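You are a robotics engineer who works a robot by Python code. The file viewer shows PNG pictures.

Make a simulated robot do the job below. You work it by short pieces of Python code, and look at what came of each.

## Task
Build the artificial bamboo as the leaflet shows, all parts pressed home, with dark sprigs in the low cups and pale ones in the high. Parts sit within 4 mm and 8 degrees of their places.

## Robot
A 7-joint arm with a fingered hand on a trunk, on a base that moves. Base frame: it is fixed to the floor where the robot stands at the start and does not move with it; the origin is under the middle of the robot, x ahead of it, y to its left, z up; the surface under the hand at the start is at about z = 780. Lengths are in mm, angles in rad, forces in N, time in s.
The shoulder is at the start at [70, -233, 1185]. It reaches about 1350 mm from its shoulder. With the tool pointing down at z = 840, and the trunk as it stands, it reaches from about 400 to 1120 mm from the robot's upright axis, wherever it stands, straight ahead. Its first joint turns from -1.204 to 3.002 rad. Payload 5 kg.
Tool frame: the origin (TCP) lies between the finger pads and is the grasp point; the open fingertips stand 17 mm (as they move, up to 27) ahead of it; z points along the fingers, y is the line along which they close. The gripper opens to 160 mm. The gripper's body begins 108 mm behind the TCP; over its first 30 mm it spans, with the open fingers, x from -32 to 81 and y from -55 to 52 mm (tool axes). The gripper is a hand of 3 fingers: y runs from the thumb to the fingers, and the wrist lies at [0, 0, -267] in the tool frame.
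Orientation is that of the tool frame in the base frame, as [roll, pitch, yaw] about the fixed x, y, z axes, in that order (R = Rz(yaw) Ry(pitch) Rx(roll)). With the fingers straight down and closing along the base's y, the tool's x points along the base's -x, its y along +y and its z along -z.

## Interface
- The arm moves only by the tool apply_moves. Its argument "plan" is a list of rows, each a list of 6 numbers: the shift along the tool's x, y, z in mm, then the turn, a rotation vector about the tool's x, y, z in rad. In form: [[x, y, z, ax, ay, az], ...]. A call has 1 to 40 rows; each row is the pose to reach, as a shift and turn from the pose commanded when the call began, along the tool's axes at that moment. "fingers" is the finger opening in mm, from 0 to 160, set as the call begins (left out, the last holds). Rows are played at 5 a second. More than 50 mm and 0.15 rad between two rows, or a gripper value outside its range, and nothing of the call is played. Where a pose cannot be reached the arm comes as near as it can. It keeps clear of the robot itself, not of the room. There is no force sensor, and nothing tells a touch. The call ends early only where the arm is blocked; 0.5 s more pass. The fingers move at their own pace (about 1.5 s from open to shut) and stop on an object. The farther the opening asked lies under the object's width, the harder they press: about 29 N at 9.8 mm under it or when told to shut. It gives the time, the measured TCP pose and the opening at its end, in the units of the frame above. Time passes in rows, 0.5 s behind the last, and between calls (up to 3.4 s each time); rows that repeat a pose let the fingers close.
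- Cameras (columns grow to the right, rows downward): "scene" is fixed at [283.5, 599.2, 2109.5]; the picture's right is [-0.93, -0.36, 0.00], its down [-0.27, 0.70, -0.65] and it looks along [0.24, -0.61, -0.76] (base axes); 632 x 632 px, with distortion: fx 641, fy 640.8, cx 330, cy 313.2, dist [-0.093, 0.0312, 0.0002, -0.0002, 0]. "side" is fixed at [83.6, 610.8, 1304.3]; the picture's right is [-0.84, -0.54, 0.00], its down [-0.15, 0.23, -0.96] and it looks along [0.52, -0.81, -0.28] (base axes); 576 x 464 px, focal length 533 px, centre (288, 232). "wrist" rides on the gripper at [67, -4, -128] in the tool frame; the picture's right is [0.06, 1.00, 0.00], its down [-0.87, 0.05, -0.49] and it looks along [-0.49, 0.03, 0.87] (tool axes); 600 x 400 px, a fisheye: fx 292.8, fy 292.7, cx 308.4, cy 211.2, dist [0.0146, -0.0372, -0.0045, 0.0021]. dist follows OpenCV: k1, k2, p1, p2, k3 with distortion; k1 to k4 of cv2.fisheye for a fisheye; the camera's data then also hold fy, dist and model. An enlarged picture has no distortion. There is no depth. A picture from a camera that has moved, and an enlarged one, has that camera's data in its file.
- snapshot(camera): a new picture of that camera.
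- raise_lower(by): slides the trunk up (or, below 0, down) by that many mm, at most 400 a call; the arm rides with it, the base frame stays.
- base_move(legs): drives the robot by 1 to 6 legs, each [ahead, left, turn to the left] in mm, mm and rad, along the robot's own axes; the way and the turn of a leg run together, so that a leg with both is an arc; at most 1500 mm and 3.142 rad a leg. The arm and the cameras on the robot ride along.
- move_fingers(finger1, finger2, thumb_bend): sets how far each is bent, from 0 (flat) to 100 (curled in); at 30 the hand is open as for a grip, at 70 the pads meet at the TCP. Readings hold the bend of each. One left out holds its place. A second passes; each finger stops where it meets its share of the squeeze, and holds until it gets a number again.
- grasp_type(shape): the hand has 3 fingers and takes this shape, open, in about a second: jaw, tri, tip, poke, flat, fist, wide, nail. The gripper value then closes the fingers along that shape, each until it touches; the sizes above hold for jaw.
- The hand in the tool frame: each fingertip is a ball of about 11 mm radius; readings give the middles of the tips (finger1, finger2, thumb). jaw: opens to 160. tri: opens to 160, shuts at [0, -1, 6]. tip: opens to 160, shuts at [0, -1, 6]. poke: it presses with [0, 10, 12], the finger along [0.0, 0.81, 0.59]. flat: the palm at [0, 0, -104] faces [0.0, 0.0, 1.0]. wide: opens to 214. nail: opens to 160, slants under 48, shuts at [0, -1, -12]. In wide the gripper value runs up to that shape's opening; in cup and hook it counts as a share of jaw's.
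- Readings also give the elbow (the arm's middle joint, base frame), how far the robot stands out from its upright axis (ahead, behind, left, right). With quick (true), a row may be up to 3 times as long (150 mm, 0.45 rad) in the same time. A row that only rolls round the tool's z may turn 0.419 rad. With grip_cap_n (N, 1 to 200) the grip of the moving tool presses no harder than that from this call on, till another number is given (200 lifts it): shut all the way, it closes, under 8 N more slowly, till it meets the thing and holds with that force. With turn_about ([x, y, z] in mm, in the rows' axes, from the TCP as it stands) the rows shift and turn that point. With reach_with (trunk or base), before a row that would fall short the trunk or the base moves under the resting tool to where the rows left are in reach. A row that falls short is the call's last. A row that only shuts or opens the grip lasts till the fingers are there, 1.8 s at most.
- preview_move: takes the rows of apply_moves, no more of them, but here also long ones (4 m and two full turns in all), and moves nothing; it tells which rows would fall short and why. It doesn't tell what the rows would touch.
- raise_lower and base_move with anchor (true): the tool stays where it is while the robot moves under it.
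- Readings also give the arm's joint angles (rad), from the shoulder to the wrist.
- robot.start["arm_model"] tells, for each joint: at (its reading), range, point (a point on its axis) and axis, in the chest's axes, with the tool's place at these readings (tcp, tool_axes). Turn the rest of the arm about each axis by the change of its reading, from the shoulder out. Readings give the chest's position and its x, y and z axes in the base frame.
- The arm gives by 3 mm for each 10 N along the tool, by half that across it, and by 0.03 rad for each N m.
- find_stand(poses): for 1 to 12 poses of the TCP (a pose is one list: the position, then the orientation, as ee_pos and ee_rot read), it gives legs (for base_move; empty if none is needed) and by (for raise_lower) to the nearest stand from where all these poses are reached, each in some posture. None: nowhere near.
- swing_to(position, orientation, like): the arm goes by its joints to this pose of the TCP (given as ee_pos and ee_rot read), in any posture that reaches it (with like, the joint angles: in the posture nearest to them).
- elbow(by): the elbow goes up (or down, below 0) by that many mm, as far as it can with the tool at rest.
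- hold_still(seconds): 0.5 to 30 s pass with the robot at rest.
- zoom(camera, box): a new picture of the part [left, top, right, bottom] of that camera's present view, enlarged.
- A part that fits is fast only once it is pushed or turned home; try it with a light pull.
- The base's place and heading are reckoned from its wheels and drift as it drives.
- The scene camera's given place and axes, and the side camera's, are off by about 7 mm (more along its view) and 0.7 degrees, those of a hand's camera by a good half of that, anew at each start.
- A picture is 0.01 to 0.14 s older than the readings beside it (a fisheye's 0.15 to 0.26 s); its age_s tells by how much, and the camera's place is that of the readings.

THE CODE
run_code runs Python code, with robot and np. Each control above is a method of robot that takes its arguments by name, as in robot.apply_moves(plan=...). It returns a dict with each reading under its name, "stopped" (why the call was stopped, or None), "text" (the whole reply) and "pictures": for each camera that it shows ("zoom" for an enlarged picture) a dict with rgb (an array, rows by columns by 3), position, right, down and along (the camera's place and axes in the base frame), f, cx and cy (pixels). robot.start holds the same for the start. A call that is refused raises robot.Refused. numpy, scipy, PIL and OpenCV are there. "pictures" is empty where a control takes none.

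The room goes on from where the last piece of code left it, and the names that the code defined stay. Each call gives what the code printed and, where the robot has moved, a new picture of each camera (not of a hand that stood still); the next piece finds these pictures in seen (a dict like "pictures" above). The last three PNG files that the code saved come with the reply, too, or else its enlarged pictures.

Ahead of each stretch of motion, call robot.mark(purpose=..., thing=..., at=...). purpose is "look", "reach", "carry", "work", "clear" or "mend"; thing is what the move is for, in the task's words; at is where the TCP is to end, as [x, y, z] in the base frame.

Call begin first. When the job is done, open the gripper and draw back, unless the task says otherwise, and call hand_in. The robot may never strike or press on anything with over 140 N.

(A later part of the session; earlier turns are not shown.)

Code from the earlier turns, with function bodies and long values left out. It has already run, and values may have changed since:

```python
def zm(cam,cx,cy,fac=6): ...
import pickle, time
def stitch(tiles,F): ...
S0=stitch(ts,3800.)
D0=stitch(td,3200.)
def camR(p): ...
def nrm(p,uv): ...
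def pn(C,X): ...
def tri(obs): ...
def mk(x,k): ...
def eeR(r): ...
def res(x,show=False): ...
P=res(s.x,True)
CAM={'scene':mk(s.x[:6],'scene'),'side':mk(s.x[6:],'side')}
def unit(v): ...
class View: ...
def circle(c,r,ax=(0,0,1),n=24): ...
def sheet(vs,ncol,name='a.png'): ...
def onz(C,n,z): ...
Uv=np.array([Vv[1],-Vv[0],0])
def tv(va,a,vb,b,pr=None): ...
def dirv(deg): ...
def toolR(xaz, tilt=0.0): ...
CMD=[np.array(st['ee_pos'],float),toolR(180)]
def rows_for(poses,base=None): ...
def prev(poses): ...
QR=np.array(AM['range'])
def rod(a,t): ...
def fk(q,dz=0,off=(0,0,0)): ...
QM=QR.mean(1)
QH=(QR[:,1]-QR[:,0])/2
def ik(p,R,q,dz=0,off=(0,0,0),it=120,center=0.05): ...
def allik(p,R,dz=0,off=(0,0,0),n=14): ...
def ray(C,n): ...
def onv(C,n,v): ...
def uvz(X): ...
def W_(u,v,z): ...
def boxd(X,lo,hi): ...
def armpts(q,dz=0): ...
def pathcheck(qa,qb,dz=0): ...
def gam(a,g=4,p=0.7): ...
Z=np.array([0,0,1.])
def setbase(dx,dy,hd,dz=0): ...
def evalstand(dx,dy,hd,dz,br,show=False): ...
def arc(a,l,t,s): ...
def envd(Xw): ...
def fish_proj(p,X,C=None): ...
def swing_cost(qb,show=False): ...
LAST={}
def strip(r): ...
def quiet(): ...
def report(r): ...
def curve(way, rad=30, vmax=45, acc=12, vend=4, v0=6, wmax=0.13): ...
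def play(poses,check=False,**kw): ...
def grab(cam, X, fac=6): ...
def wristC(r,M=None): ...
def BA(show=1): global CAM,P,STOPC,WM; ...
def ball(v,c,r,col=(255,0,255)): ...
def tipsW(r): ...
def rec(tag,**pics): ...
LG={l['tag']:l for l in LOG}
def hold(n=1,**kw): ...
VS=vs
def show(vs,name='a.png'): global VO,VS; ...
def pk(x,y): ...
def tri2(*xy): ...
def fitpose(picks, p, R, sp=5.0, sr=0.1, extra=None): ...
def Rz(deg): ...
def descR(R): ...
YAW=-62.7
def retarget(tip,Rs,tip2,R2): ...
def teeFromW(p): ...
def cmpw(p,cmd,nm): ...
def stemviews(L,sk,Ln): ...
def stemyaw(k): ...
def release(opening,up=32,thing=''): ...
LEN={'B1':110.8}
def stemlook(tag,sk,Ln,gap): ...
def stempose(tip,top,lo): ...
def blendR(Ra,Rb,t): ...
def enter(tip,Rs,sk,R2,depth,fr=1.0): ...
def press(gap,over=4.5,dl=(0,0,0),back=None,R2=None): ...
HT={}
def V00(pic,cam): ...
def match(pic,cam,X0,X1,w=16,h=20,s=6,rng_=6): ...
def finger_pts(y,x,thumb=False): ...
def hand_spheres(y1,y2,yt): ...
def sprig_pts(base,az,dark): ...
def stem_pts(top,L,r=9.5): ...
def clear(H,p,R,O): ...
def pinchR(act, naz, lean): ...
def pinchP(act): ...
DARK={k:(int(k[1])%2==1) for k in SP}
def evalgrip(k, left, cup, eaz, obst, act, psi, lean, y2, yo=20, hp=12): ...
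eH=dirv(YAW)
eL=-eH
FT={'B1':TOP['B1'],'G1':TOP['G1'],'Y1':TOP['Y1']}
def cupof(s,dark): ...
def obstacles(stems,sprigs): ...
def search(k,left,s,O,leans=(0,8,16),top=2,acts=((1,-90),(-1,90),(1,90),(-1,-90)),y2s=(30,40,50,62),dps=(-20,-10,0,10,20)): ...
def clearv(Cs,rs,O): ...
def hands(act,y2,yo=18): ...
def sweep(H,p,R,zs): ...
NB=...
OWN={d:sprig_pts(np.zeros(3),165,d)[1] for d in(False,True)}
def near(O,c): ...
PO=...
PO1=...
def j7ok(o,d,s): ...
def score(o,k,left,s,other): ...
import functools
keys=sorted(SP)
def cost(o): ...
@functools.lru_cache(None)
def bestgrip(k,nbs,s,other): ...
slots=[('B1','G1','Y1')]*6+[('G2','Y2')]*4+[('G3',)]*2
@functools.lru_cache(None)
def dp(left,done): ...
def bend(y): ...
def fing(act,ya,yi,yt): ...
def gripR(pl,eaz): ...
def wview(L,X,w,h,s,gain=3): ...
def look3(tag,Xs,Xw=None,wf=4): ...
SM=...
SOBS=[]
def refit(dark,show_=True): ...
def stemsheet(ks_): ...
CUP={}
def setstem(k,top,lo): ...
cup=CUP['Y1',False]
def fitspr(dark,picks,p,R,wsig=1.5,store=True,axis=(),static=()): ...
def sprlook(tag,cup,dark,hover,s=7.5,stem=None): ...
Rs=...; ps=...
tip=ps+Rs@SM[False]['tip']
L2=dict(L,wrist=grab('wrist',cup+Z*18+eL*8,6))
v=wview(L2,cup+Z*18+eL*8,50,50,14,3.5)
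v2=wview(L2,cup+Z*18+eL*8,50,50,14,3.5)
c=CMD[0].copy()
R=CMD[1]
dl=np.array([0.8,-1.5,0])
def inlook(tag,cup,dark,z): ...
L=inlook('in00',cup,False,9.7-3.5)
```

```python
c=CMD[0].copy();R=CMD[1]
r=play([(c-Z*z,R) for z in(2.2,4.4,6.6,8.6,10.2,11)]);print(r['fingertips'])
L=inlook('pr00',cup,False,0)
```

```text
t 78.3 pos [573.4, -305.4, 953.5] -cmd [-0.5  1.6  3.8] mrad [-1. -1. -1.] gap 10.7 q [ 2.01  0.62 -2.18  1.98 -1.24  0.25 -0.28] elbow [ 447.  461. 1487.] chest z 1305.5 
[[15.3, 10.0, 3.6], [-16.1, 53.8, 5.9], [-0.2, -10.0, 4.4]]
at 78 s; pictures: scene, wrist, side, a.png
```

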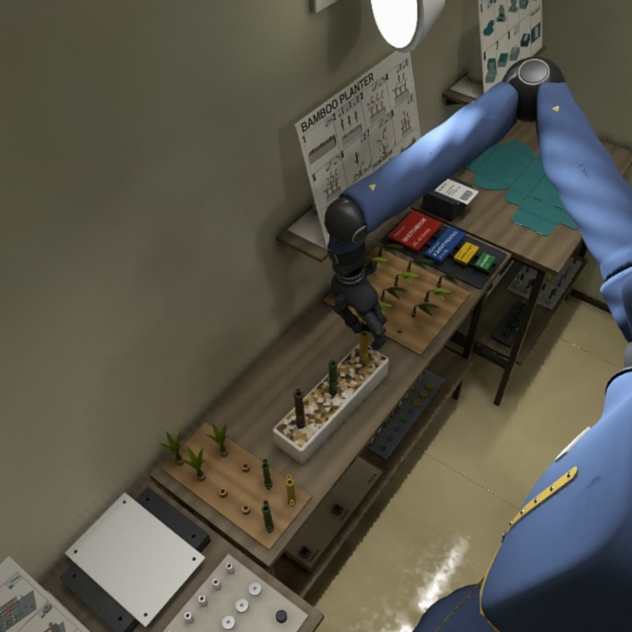

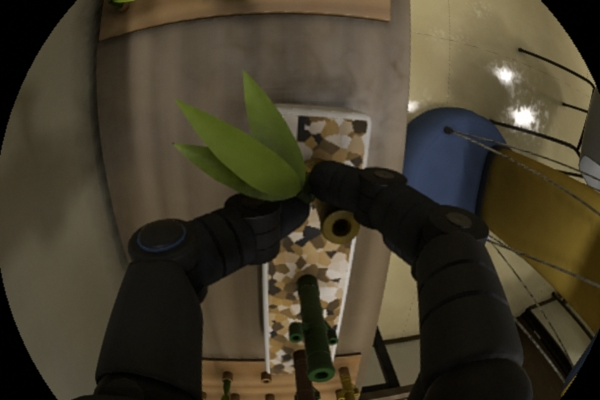

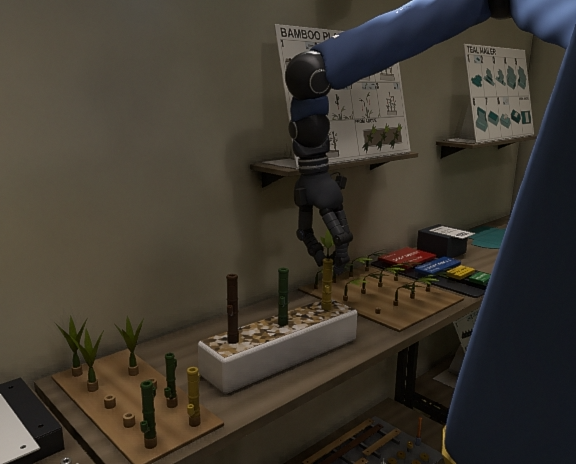

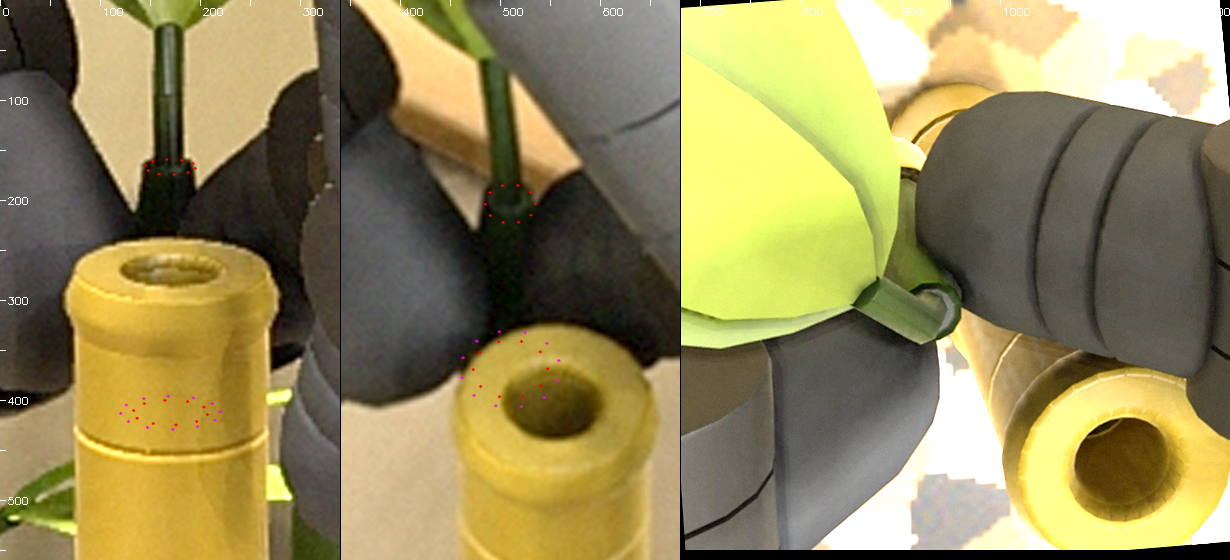

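```python
c=CMD[0].copy();R=CMD[1]
r=play([(c+Z*z,R) for z in(2.5,4.5,6.2)]);print(r['fingertips'])
L=inlook('pu00',cup,False,0)
```

```text
t 79.2 pos [573.0, -306.9, 955.0] -cmd [-0.9  0.1 -0.9] mrad [ 3.  2. -3.] gap 10.8 q [ 2.01  0.62 -2.18  1.98 -1.25  0.26 -0.28] elbow [ 449.  457. 1492.] chest z 1305.0 
[[15.3, 10.0, 3.6], [-16.1, 53.8, 5.9], [-0.2, -10.9, 6.5]]
at 79 s; pictures: scene, wrist, side, a.png
```

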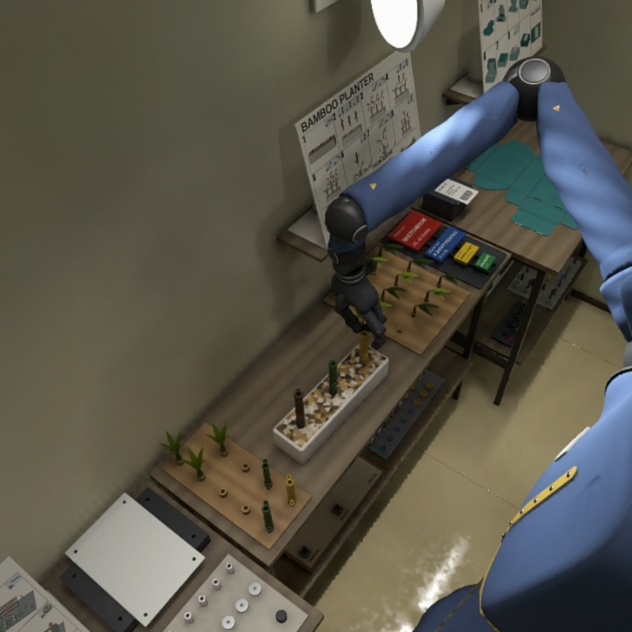

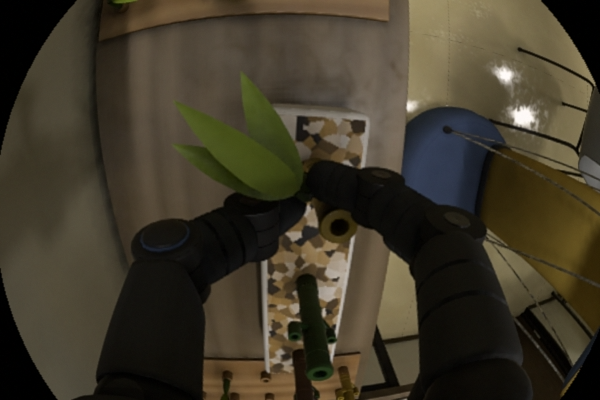

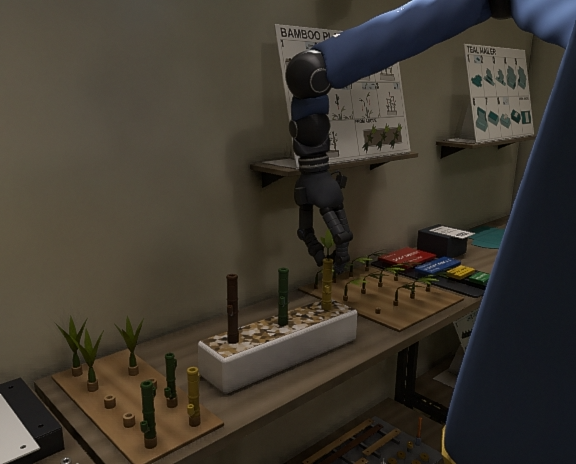

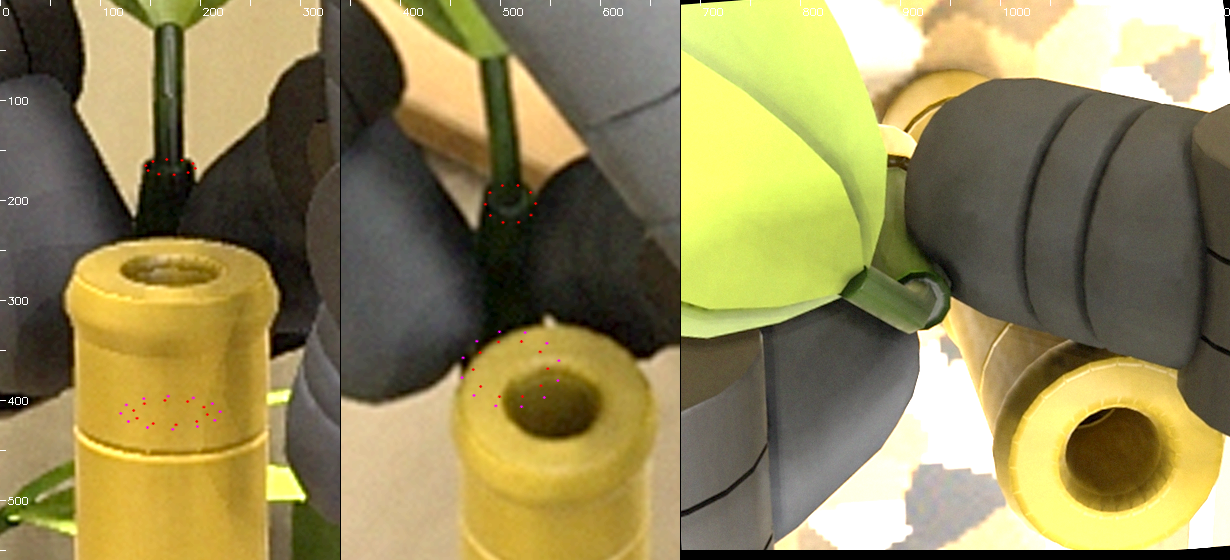

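```python
t0=time.time();SPIN=18
def placeR(act,psi,lean,d):
    return pinchR(act,YAW+180*d+psi-SPIN*act,-lean*np.sign(psi))
qref={'pick':np.array([1.6,1.1,-2.0,1.8,-1.0,-0.1,0]),'place':np.array([2.05,0.5,-2.15,2.05,-1.1,0.25,0])}
QRs=QR.copy()
def j7of(p,R,kind):
    # roll needed, found with an unlimited last joint
    global QR,QM,QH
    QR=QRs.copy();QR[6]=[-9,9];QM=QR.mean(1);QH=(QR[:,1]-QR[:,0])/2;QH[6]=100
    q0=qref[kind].copy();a=np.degrees(np.arctan2(R[1,0],R[0,0]));q0[6]=np.radians((((245 if kind=='place' else 195)-a)+180)%360-180)
    q,e,m,_=ik(p,R,q0,center=0.03,it=22)
    QR=QRs.copy();QM=QR.mean(1);QH=(QR[:,1]-QR[:,0])/2
    return (q[6]+np.pi)%(2*np.pi)-np.pi if e<2 else 9
OPT=[]
for act in(1,-1):
  for pe in [s*a for s in(1,-1) for a in(74,82,90,98,106)]:
    psi=pe+SPIN*act
    for lean in(-8,0,8,16,24,30,36,42):
      J=None
      for y2 in(30,38,46,54,62,74,88):
        Ho,Hc=hands(act,y2);R=pinchR(act,165+psi,-lean*np.sign(psi));p=Z*12-R@pinchP(act)
        Cs,rs=sweep(Ho,p,R,(0,12,24,36,48));Cc,rc=sweep(Hc,p,R,(0,))
        own={d:min(clearv(Cs,rs,OWN[d]),clearv(Cc,rc,sprig_pts(np.zeros(3),165+SPIN*act,d)[1])) for d in(False,True)}
        if max(own.values())<2: continue
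        o=dict(act=act,psi=psi,lean=lean,y2=y2,own=own,nb={k:clearv(Cs,rs,v) for k,v in NB.items()})
        C0=p+Ho[:,:3]@R.T;o['env']={i:min((envd(C0+HT[str(i)+'1'])-Ho[:,3]).min(),2*((C0[:,2]-Ho[:,3]).min()+13.7)) for i in range(3)}
        if J is None:
            J={str(i):j7of(HT[str(i)+'2']+p,R,'pick') for i in range(3)}
            for d in(False,True):
                Rq=placeR(act,psi,lean,d)
                for s in 'BGY': J[s,d]=j7of(cupof(s+'1',d)+Z*12-Rq@pinchP(act),Rq,'place')
        o['J']=J;o['pl']={};o['env2']={}
        for d in(False,True):
            R=placeR(act,psi,lean,d);p=Z*12-R@pinchP(act);Cs,rs=sweep(Ho,p,R,(0,12,24,36,48));Cc,rc=sweep(Hc,p,R,(0,10,20))
            ow=clearv(Cs,rs,sprig_pts(np.zeros(3),YAW+180*d,d)[1])
            for oo in(0,1): o['pl'][d,oo]=min(ow,clearv(Cs,rs,PO[d,oo]),clearv(Cc,rc,PO[d,oo]),clearv(Cs,rs,PO1[d,oo]))
            if not d:
                C0=p+Ho[:,:3]@R.T
                for s in FT: o['env2'][s]=min((envd(C0+cupof(s,False)+Z*z)-Ho[:,3]).min() for z in(0,40))
        OPT.append(o)
print(len(OPT),time.time()-t0)
def turn(o,k,s):
    a,b=o['J'][k[0]],o['J'][s[0],DARK[k]]
    return 99 if max(abs(a),abs(b))>2.8 else abs(a-b)
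def score(o,k,left,s,other):
    d=DARK[k];i,j=int(k[0]),int(k[1])
    if turn(o,k,s)>50: return -99
    c=min(o['own'][d],o['pl'][d,other],o['env'][i]*0.5,99 if d else o['env2'][s]*0.2)
    for m in left:
        di,dj=int(m[0])-i,int(m[1])-j
        if m!=k and abs(di)<2 and abs(dj)<2: c=min(c,o['nb'][di,dj,DARK[m]])
    return c
def cost(o,k,s): return 0.012*abs(o['lean'])+0.01*max(0,o['y2']-46)+0.5*max(0,min(turn(o,k,s),9)-2.4)
@functools.lru_cache(None)
def bestgrip(k,nbs,s,other):
    b=max(OPT,key=lambda o:min(score(o,k,nbs,s,other),5)-cost(o,k,s));sc=score(b,k,nbs,s,other);return min(sc,5)-cost(b,k,s),sc,b
@functools.lru_cache(None)
def dp(left,done):
    if not left: return (0,())
    best=(1e9,())
    for k in left:
        d=DARK[k];nbs=tuple(m for m in left if m!=k and abs(int(m[0])-int(k[0]))<2 and abs(int(m[1])-int(k[1]))<2)
        for s in slots[12-len(left)]:
            if (s,d) in done: continue
            v,sc,b=bestgrip(k,nbs,s,int((s,not d) in done))
            if sc<1: continue
            c,rest=dp(tuple(m for m in left if m!=k),frozenset(done|{(s,d)}));c+=(5-v)**2
            if c<best[0]: best=(c,((k,s,'dark' if d else 'pale',round(float(sc),1),b['act'],b['psi'],b['lean'],b['y2'],round(float(b['J'][k[0]]),2),round(float(b['J'][s[0],d]),2)),)+rest)
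    return best
c,PLAN=dp(tuple(k for k in keys if k!='00'),frozenset({('Y1',False)}));print(c,time.time()-t0)
for x in PLAN: print(x)
```

```text
832 89.02235627174377
3.0361583292821854 109.70272254943848
('01', 'B1', 'dark', 5.2, -1, -124, 0, 46, 0.5, 2.13)
('10', 'G1', 'pale', 4.5, -1, -124, 16, 46, 0.51, -1.44)
('11', 'Y1', 'dark', 5.7, -1, -116, 8, 54, 0.33, 1.78)
('23', 'G1', 'dark', 5.7, 1, -64, 42, 46, 0.52, -2.76)
('22', 'B1', 'pale', 5.5, 1, -64, 30, 38, 0.55, -0.5)
('02', 'Y2', 'pale', 5.6, 1, -56, 0, 38, 0.61, -0.66)
('03', 'G2', 'dark', 5.2, -1, -124, 0, 46, 0.5, 2.0)
('12', 'G2', 'pale', 4.5, -1, -124, 16, 46, 0.51, -1.44)
('13', 'Y2', 'dark', 5.7, -1, -116, 8, 54, 0.33, 1.78)
('21', 'G3', 'dark', 5.7, 1, -64, 42, 46, 0.52, -2.76)
('20', 'G3', 'pale', 5.5, 1, -64, 30, 38, 0.55, -0.66)
at 79 s; pictures: none, as the robot has not moved
```

```python
for o in OPT:
    if o['lean']>=24 and o['env'][2]>5 and min(o['own'][True],o['pl'][True,0])>2.5 and o['y2'] in(46,62,88):
        print(o['act'],o['psi'],o['lean'],o['y2'],'own',round(o['own'][True],1),'pl',round(o['pl'][True,0],1),round(o['pl'][True,1],1),'env',round(o['env'][2]),'nb j-1,j+1,front',[round(o['nb'][k],1) for k in((0,-1,False),(0,1,False),(-1,0,True))],'J',round(o['J']['2'],2),[round(float(o['J'][s,True]),2) for s in'BGY'])
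```

```text
1 -56 30 46 own 5.6 pl 5.5 5.5 env 6 nb j-1,j+1,front [13.0, -11.5, 51.6] J 0.41 [-3.06, -3.14, 2.96]
1 -56 36 46 own 5.3 pl 5.5 5.5 env 25 nb j-1,j+1,front [13.7, -13.1, 42.9] J 0.4 [-2.95, -3.01, 3.12]
1 -56 42 46 own 4.5 pl 5.5 5.5 env 25 nb j-1,j+1,front [14.4, -11.9, 34.4] J 0.39 [-2.85, -2.86, -2.97]
1 -64 30 46 own 7.6 pl 5.7 5.7 env 11 nb j-1,j+1,front [12.8, -12.8, 43.0] J 0.55 [-2.93, -2.99, 3.14]
1 -64 30 62 own 7.6 pl 3.1 3.1 env 11 nb j-1,j+1,front [12.8, -12.8, 43.0] J 0.55 [-2.93, -2.99, 3.14]
1 -64 36 46 own 7.3 pl 5.7 5.7 env 20 nb j-1,j+1,front [13.1, -12.9, 31.5] J 0.54 [-2.85, -2.88, -3.0]
1 -64 42 46 own 7.0 pl 5.7 5.7 env 22 nb j-1,j+1,front [13.1, -12.4, 21.8] J 0.52 [-2.76, -2.76, -2.83]
1 -72 30 46 own 9.2 pl 5.7 5.7 env 12 nb j-1,j+1,front [14.1, -12.3, 38.6] J 0.7 [-2.82, -2.87, -2.99]
1 -72 30 62 own 9.2 pl 5.7 5.7 env 8 nb j-1,j+1,front [14.1, -12.3, 38.6] J 0.7 [-2.82, -2.87, -2.99]
1 -72 36 46 own 9.0 pl 5.3 5.3 env 15 nb j-1,j+1,front [13.1, -10.6, 24.3] J 0.67 [-2.75, -2.77, -2.86]
1 -72 36 62 own 9.0 pl 5.3 5.3 env 12 nb j-1,j+1,front [13.1, -10.6, 24.3] J 0.67 [-2.75, -2.77, -2.86]
1 -72 42 46 own 8.8 pl 5.2 5.2 env 18 nb j-1,j+1,front [12.6, -13.0, 10.5] J 0.64 [-2.69, -2.67, -2.73]
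1 -72 42 62 own 8.8 pl 5.2 5.2 env 15 nb j-1,j+1,front [12.6, -13.0, 10.5] J 0.64 [-2.69, -2.67, -2.73]
-1 64 30 46 own 7.6 pl 2.6 2.6 env 11 nb j-1,j+1,front [-13.1, 12.6, 80.1] J -2.74 [-0.96, -0.98, -1.06]
-1 64 30 62 own 7.6 pl 2.6 2.6 env 11 nb j-1,j+1,front [-13.1, 12.6, 80.1] J -2.74 [-0.96, -0.98, -1.06]
-1 72 30 46 own 9.2 pl 5.7 5.7 env 12 nb j-1,j+1,front [-11.9, 13.8, 77.0] J -2.93 [-1.05, -1.07, -1.16]
-1 72 30 62 own 9.2 pl 5.7 5.7 env 9 nb j-1,j+1,front [-11.9, 13.8, 77.0] J -2.93 [-1.05, -1.07, -1.16]
-1 72 36 46 own 9.0 pl 5.2 5.2 env 15 nb j-1,j+1,front [-10.8, 12.9, 66.5] J -2.95 [-0.99, -0.99, -1.05]
-1 72 36 62 own 9.0 pl 5.2 5.2 env 12 nb j-1,j+1,front [-10.8, 12.9, 66.5] J -2.95 [-0.99, -0.99, -1.05]
-1 72 36 88 own 9.0 pl 5.2 5.2 env 7 nb j-1,j+1,front [-10.8, 12.9, 66.5] J -2.95 [-0.99, -0.99, -1.05]
-1 72 42 46 own 8.8 pl 5.0 5.0 env 18 nb j-1,j+1,front [-12.6, 12.5, 55.8] J -3.01 [-0.93, -0.9, -0.94]
-1 72 42 62 own 8.8 pl 5.0 5.0 env 15 nb j-1,j+1,front [-12.6, 12.5, 55.8] J -3.01 [-0.93, -0.9, -0.94]
-1 72 42 88 own 8.8 pl 5.0 5.0 env 12 nb j-1,j+1,front [-12.6, 12.5, 55.8] J -3.01 [-0.93, -0.9, -0.94]
at 79 s; pictures: none, as the robot has not moved
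```

```python
MOFF=np.array([1.6,-1.0,0.8])
PLACED=[('Y1',False)];LEFT=[k for k in keys if k!='00'];STEMS=['B1','G1','Y1'];ONBOARD=['G2','Y2','G3']
def cupof(s,dark): return CUP[s,dark] if (s,dark) in CUP else FT[s]+(eL*24-Z*47.3 if dark else eH*24-Z*23.5)
def obs_now(skip=()):
    O=[obstacles(STEMS,PLACED)]+[np.vstack(sprig_pts(HT[k],165,DARK[k])) for k in LEFT if k not in skip]+[stem_pts(P[k],LEN[k]) for k in ONBOARD if k not in skip]
    return np.vstack(O)
def handnow():
    T=np.abs(np.array(LAST['r']['fingertips'])[:,1]);return hand_spheres(*T)
def pathclear(pp,H,O,held=None,ph=0):
    # smallest clearance of the hand (and of held points, tool frame) along the rows, in-between poses included
    full=[];prev=(CMD[0],CMD[1])
    for p,R in pp: full+=[((prev[0]+p)/2,blendR(prev[1],R,.5)),(p,R)];prev=(p,R)
    a=[clear(H,p+MOFF,R,O) for p,R in full];e=[(envd(p+H[:,:3]@R.T)-H[:,3]).min() for p,R in full]
    s='rows %d hand %.1f at %d env %.0f at %d'%(len(pp),min(a),np.argmin(a)//2,min(e),np.argmin(e)//2);m=min(min(a),min(e)/2)
    if held is not None:
        h=[clear(held,p+MOFF,R,O) for p,R in full[:len(full)-ph]];s+=' held %.1f at %d'%(min(h),np.argmin(h)//2);m=min(m,min(h))
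    print(s);return m
def retarget(tip,Rs,tip2,R2):
    Rc=R2@Rs.T;return (np.asarray(tip2)+Rc@(CMD[0]+MOFF-tip)-MOFF,Rc@CMD[1])
def pickpose(pl):
    k,act,psi,lean=pl[0],pl[4],pl[5],pl[6];R=pinchR(act,165+psi,-lean*np.sign(psi))
    return HT[k]+Z*12+dirv(165)*1.1-R@pinchP(act)-MOFF,R
def piclook(tag,k,s=6):
    r=LAST['r'];X=HT[k]+Z*30+dirv(165)*24;L=look3(tag,X,X+Z*5,2.5)
    vs=[View(L['side'],CAM['side'],X,96,86,s,gain=3.3),View(L['scene'],CAM['scene'],X,96,86,s,gain=3.3),wview(L,X+Z*5,100,108,4.8)]
    T=CMD[0]+MOFF+np.array(r['fingertips'])@CMD[1].T
    for v in vs[:2]:
        v.circ(HT[k],5.75,(0,255,255),n=10)
        for t in T: v.dots(circle(t,9,t-v.C[0],12),(255,0,255),0.8)
    show(vs);return L
pl=PLAN[0];k=pl[0];g,Rg=pickpose(pl)
robot.mark(purpose='clear',thing='pale sprig',at=[float(x) for x in CMD[0]+Z*70])
fing(1,46,None,18)
c=CMD[0].copy();R=CMD[1]
pp=curve([(c+Z*75,R),(c+Z*75+Uv*110,blendR(R,Rg,0.55)),(g+Z*110,Rg),(g+Z*70,Rg)],rad=[28,45,30],v0=4,vend=6,wmax=0.145)
m=pathclear(pp,hand_spheres(46,54,18),obs_now())
if m>2:
    robot.mark(purpose='reach',thing='dark sprig',at=[float(x) for x in g])
    play(pp,check=True);fing(-1,18,None,18)
    pp=curve([(g,Rg)],v0=6,vend=3);m=pathclear(pp,hand_spheres(46,18,18),obs_now([k]))
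    if m>2: play(pp);piclook('pre01',k)
```

```text
tips [[14.9, 35.4, 6.4], [-16.1, 53.8, 5.9], [0.4, -20.3, 5.3]] [58.0, 48.0, 66.0] 42.1 None
rows 23 hand 5.9 at 1 env 40 at 2
t 85.5 pos [489.8, -535.8, 889.7] -cmd [ 0.4 -2.   1.1] mrad [3. 3. 0.] gap 52.5 q [ 1.97  1.15 -2.22  1.96 -1.19  0.05  0.7 ] elbow [ 646.  267. 1387.] chest z 1307.8 
tips [[15.0, 46.6, 7.3], [-15.1, 27.8, 7.7], [0.4, -20.3, 5.3]] [52.0, 61.0, 66.0] 52.5 None
rows 5 hand 7.8 at 4 env 97 at 1
t 88.3 pos [489.3, -532.2, 818.9] -cmd [-0.1  1.6  0.3] mrad [3. 3. 0.] gap 52.5 q [ 1.81  1.14 -2.17  1.92 -1.12 -0.02  0.67] elbow [ 646.  280. 1346.] chest z 1302.6
at 88 s; pictures: scene, wrist, side, a.png
```

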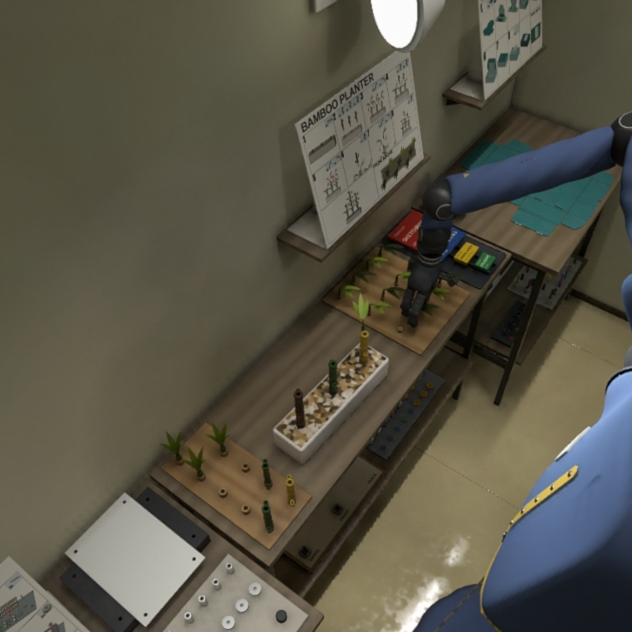

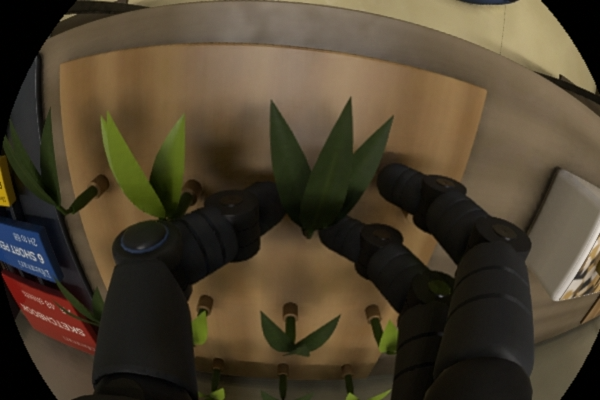

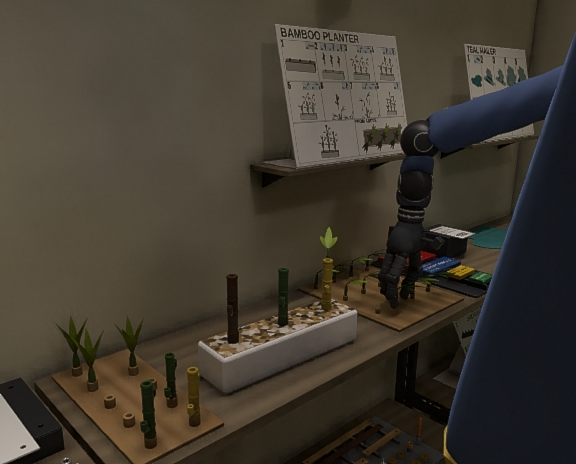

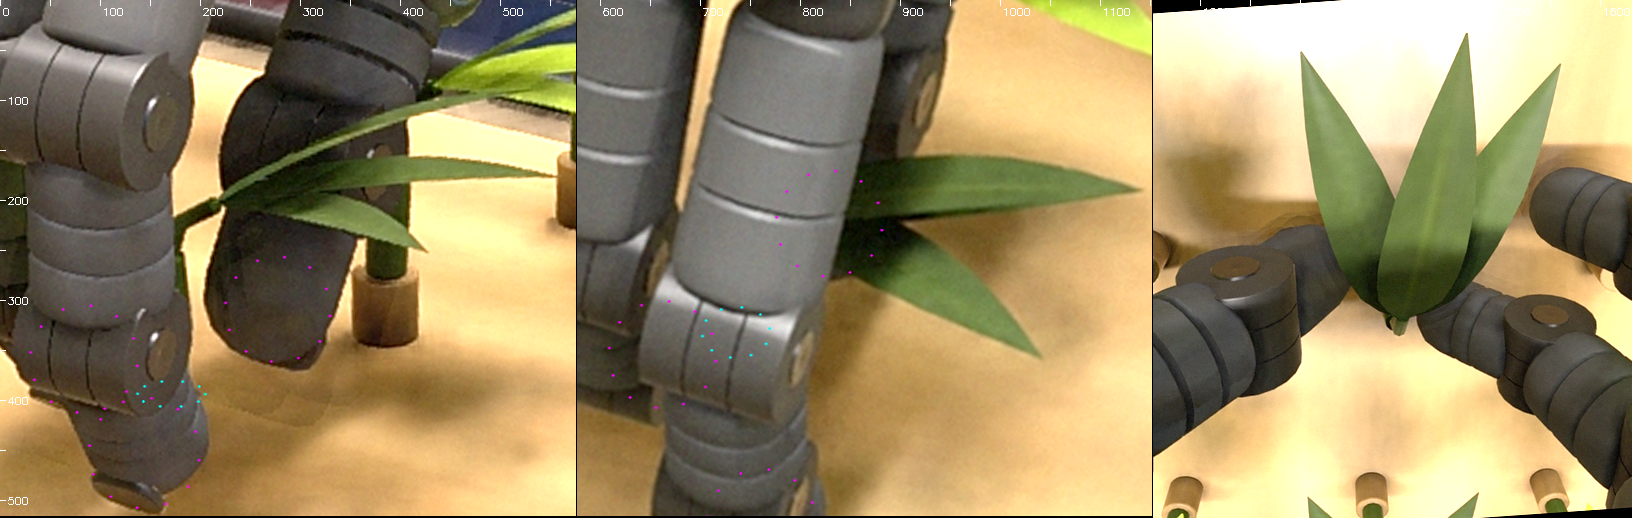

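```python
SM[True]={k_:v.copy() for k_,v in SM[False].items()}
for n_ in 'LRM': SM[True][n_]=np.array([10.6,0,37.7])+(SM[False][n_]-[10.6,0,37.7])*1.12
SM[True]['L'][2]=SM[True]['R'][2]=47;SM[True]['M'][2]=66
k='01';X=HT[k]+Z*30+dirv(165)*24
VSpre=(VS,VO)
r=robot.move_fingers(finger2=74,thumb_bend=72.5);LAST['r']=r;print(r['fingertips'],r['bend'])
X2=HT[k]+Z*34+dirv(165)*30
L=look3('grip01',X2,X2+Z*5,2.5)
show([View(D0,CAM['side'],X2,96,84,5,gain=3.3),View(S0,CAM['scene'],X2,96,84,5,gain=3.3),View(L['side'],CAM['side'],X2,60,84,5,gain=3.3),wview(L,X2+Z*5,100,108,4.5)])
```

```text
[[15.0, 46.6, 7.3], [-15.0, 11.3, 4.1], [-0.1, -8.0, 2.9]] [52.0, 70.0, 72.0]
at 89 s; pictures: scene, wrist, side, a.png
```

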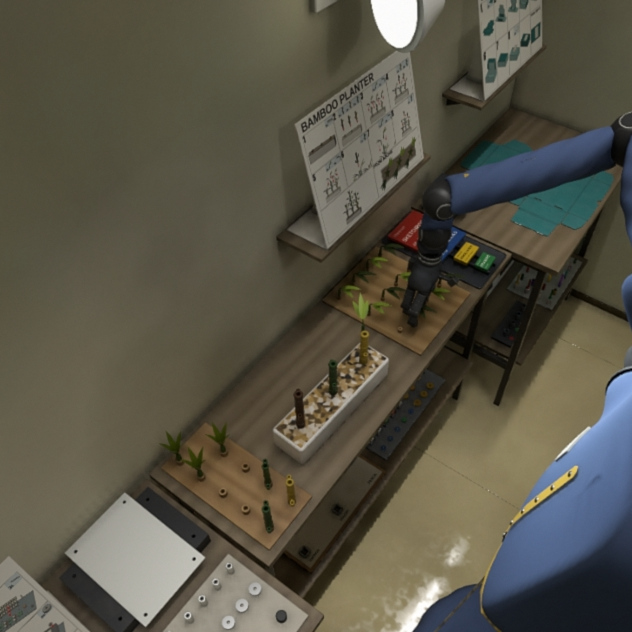

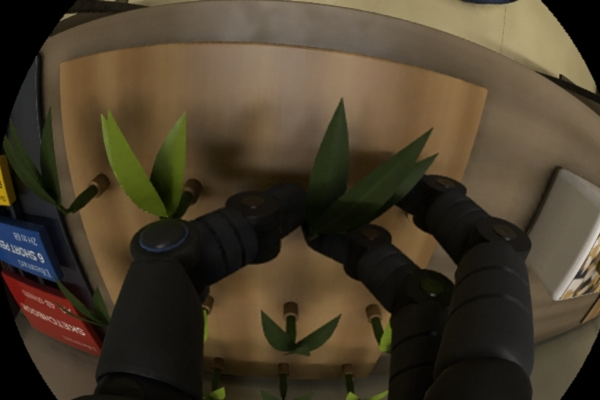

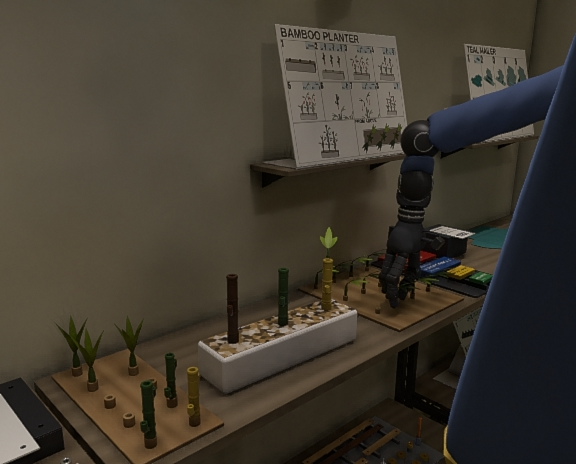

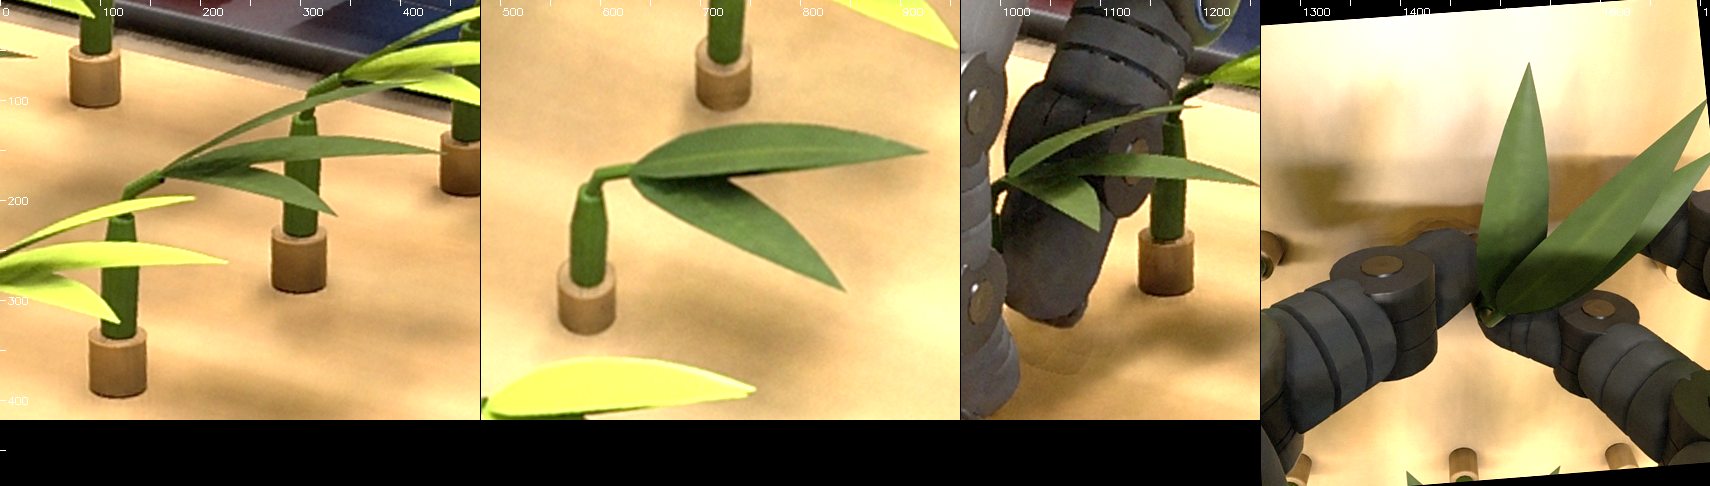

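```python
cur=(VS,VO);a=[pk(*xy) for xy in((338,217),(847,292),(447,154),(929,152),(122,217),(589,193),(118,334),(586.5,283))]
VS,VO=VSpre;b=[pk(*xy) for xy in((1561,64),(1467,32),(1301,51),(1398,322))]
SOBS.append((True,[(n_,o[0],o[1]) for n_,o in zip(['L','L','R','M','top','top','sh','sh','L','M','R','top'],a+b)],HT[k],Rz(165)))
o=refit(True);print(o[0][0]-HT[k],descR(o[0][1]))
L=LG['grip01'];L['wrist']=zm('wrist',370,170,2.8)
show([View(L['side'],CAM['side'],X2,80,70,5,gain=3.3),View(L['scene'],CAM['scene'],X2,80,70,5,gain=3.3),wview(L,X2+Z*5+dirv(75)*18,100,100,4.5)])
```

```text
model {'L': array([ 64.28, -20.28,  48.56]), 'R': array([64.28, 20.28, 48.56]), 'M': array([70.99,  0.  , 72.93]), 'top': array([ 0.  ,  0.  , 25.93]), 'sh': array([0., 0., 0.]), 'tip': array([ 0.  ,  0.  , -9.72])} rms 0.93 max 2.6
[-0.72  2.21  1.03] yaw 165.4 tilt (x,y) deg [-1.7 -0.4]
at 89 s; pictures: a.png
```

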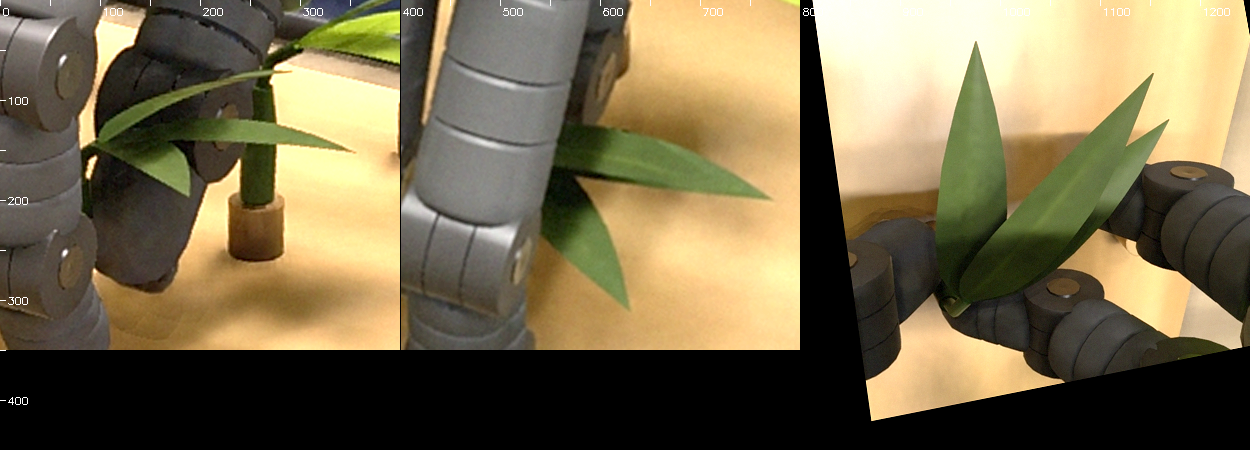

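```python
for k_ in HT: HT[k_]=HT[k_]+np.array([-0.4,1.0,0.6])
ps,Rs=fitspr(True,dict(L=[(189,197),(629,309),(1170,118)],R=[(357,152),(976,40)],M=[(292,71),(773,200),(1154,72)],top=[(954,306)]),HT[k],Rz(135))
print('pinch in tool',CMD[1].T@(ps+Rs@[0,0,12]-CMD[0]-MOFF))
def heldpts(ps,Rs,dark):
    S,lv=sprig_pts(np.zeros(3),0,dark);A=np.vstack([S,lv[::2],[[0,0,-8,2]]]);W=ps+A[:,:3]@Rs.T
    return np.c_[(W-CMD[0]-MOFF)@CMD[1],A[:,3]]
LEFT.remove(k);s='B1';cup=cupof(s,True);tip=ps+Rs@SM[True]['tip']
h,Rh=retarget(tip,Rs,cup+Z*9,Rz(YAW+180));held=heldpts(ps,Rs,True);H=handnow();O=obs_now()
print('seated clearance',clear(H,h+MOFF-Z*19,Rh,O),Rh[:,2])
c=CMD[0].copy();R=CMD[1];hu=uvz(h)
way=[(c+Z*22,R),(c+Z*100,R),(W_(250,540,975),blendR(R,Rh,.5)),(W_(hu[0]+70,515,995),Rh),(h+Z*32+eL*22,Rh),(h+Z*14,Rh),(h,Rh)]
pp=curve(way,rad=[0,40,60,45,14,8],v0=3,vend=3,wmax=0.145)
m=pathclear(pp,H,O,held,4)
if m>2:
    robot.mark(purpose='carry',thing='dark sprig',at=[float(x) for x in h-Z*19])
    r=play(pp,check=True);print(r['fingertips'])
    def sprlook(tag,cup,dark,hover,s=7.5):
        e=dirv(YAW+180*dark);X=cup+Z*(hover+34)+e*22;Xw=cup+Z*(hover+42)+e*22
        L=look3(tag,X,Xw,2.2)
        vs=[View(L['side'],CAM['side'],X,56,84 if dark else 100,s,gain=3),View(L['scene'],CAM['scene'],X,56,84 if dark else 104,s,gain=3),wview(L,Xw,118,118,6,2.6)]
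        for v in vs: v.circ(cup,5,(255,0,255),n=12)
        show(vs);return L
    L=sprlook('hov01',cup,True,9)
```

```text
res {'L1': [1.1, 3.5], 'R3': [-2.0, 2.9], 'R4': [-0.1, 2.6], 'M5': [5.8, -0.9], 'M6': [-24.8, -7.5], 'M7': [1.5, -1.9]} wrist shift [-0.   0.6  0.7]
   tip [ 500.81 -531.91  794.92] +- [0.66 1.49 0.72] yaw 146.3 tilt (x,y) deg [-2.4 -0.8]
pinch in tool [-8.12  4.21  3.32]
seated clearance 2.3622804427375 [ 0.02  0.02 -1.  ]
rows 22 hand 3.5 at 20 env 97 at 1 held 16.3 at 19
t 94.2 pos [609.0, -50.7, 966.2] -cmd [ 1.   0.9 -0.7] mrad [1. 4. 6.] gap 40.4 q [ 1.9   0.34 -1.93  2.01 -1.19  0.16  2.09] elbow [ 303.  541. 1471.] chest z 1304.1 
[[15.0, 46.6, 7.3], [-14.9, 11.7, 4.2], [0.0, -7.0, 1.6]]
at 94 s; pictures: scene, wrist, side, a.png
```

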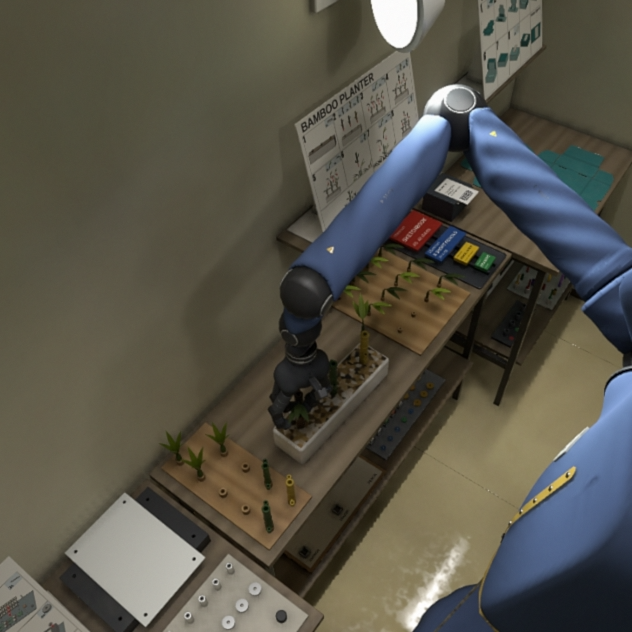

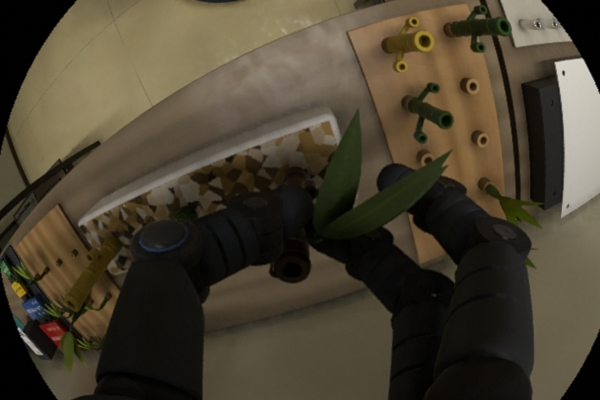

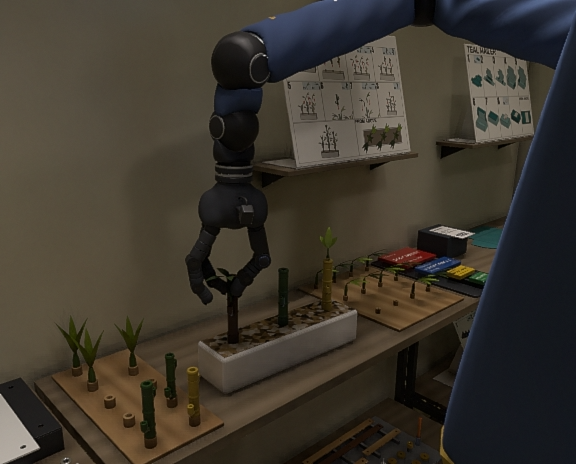

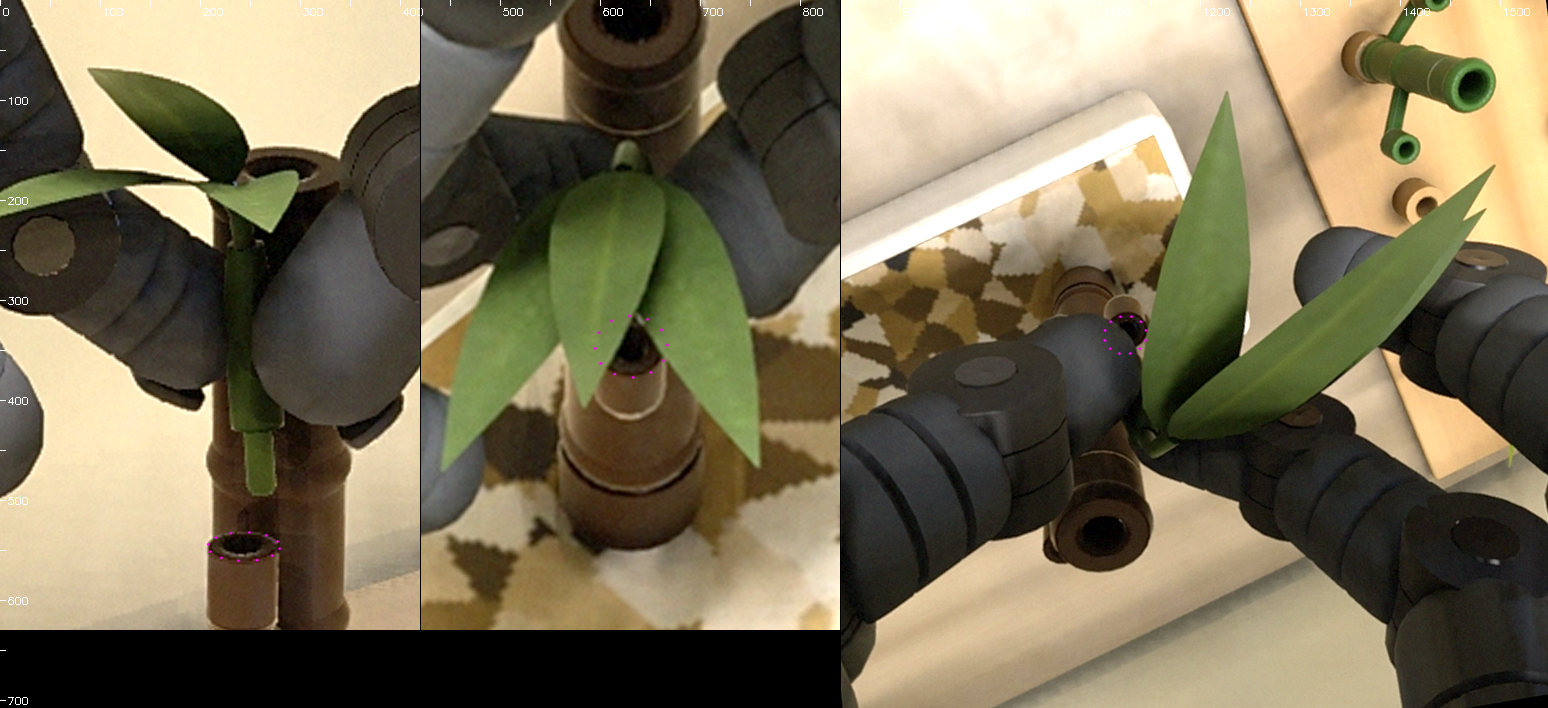

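```python
SOBS.pop()
ps,Rs=fitspr(True,dict(M=[(88,68),(586,408),(1495,165)],R=[(272,234),(758,469),(1227,91)],L=[(443,471),(1486,209)],top=[(243,243),(1147,441)],sh=[(256,426)],tip=[(262,492)]),cup+Z*19,Rz(117),static=[(FT['B1'],(1103,536))])
o=refit(True);print(o[0][0]-HT['01'],descR(o[0][1]));ps,Rs=o[-1]
tip=ps+Rs@SM[True]['tip'];print('tip-cup',tip-cup,descR(Rs));print('pinch in tool',CMD[1].T@(ps+Rs@[0,0,12]-CMD[0]-MOFF))
h,Rh=retarget(tip,Rs,cup+Z*3,Rz(YAW+180));print('seated clearance',clear(handnow(),h+MOFF-Z*13,Rh,obs_now()),Rh[:,2])
quiet()
```

```text
res {'M2': [2.7, -0.5], 'R3': [-0.3, 1.6], 'top9': [-0.4, -2.1], 'static12': [0.6, 2.8]} wrist shift [ 0.1 -0.   0.6]
   tip [616.6  -55.66 942.47] +- [0.35 0.41 0.26] yaw 115.7 tilt (x,y) deg [ 4.6 -0.1]
model {'L': array([ 64.02, -20.37,  49.49]), 'R': array([64.02, 20.37, 49.49]), 'M': array([70.17,  0.  , 73.14]), 'top': array([ 0.  ,  0.  , 26.47]), 'sh': array([0., 0., 0.]), 'tip': array([ 0.  ,  0.  , -9.79])} rms 0.8 max 4.2
[-0.03  0.55 -0.15] yaw 165.5 tilt (x,y) deg [-2.2  0. ]
tip-cup [-2.32 -0.78  8.51] yaw 115.7 tilt (x,y) deg [4.5 0.2]
pinch in tool [-8.12  3.26  3.77]
seated clearance 4.156333561770566 [ 0.1   0.03 -0.99]
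at 94 s; pictures: q.png
```

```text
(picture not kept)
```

```python
def align(tip,Rs,cup,R2,z,n=3):
    t2=cup+Z*z;fr={2:[(.7,.45),(1,1)],3:[(.45,.25),(.85,.62),(1,1)],4:[(.35,.15),(.7,.42),(.93,.73),(1,1)]}[n]
    return [retarget(tip,Rs,tip+(t2-tip)*[a,a,b],blendR(Rs,R2,a)) for a,b in fr]
r=play(align(tip,Rs,cup,Rz(YAW+180),2.5))
L=sprlook('hov01b',cup,True,2.5)
```

```text
t 95.8 pos [608.2, -51.8, 958.8] -cmd [-0.1 -0.6 -1.5] mrad [ 3. -1.  0.] gap 40.4 q [ 1.89  0.36 -1.94  2.06 -1.17  0.05  2.1 ] elbow [ 311.  538. 1465.] chest z 1304.1
at 96 s; pictures: scene, wrist, side, a.png
```

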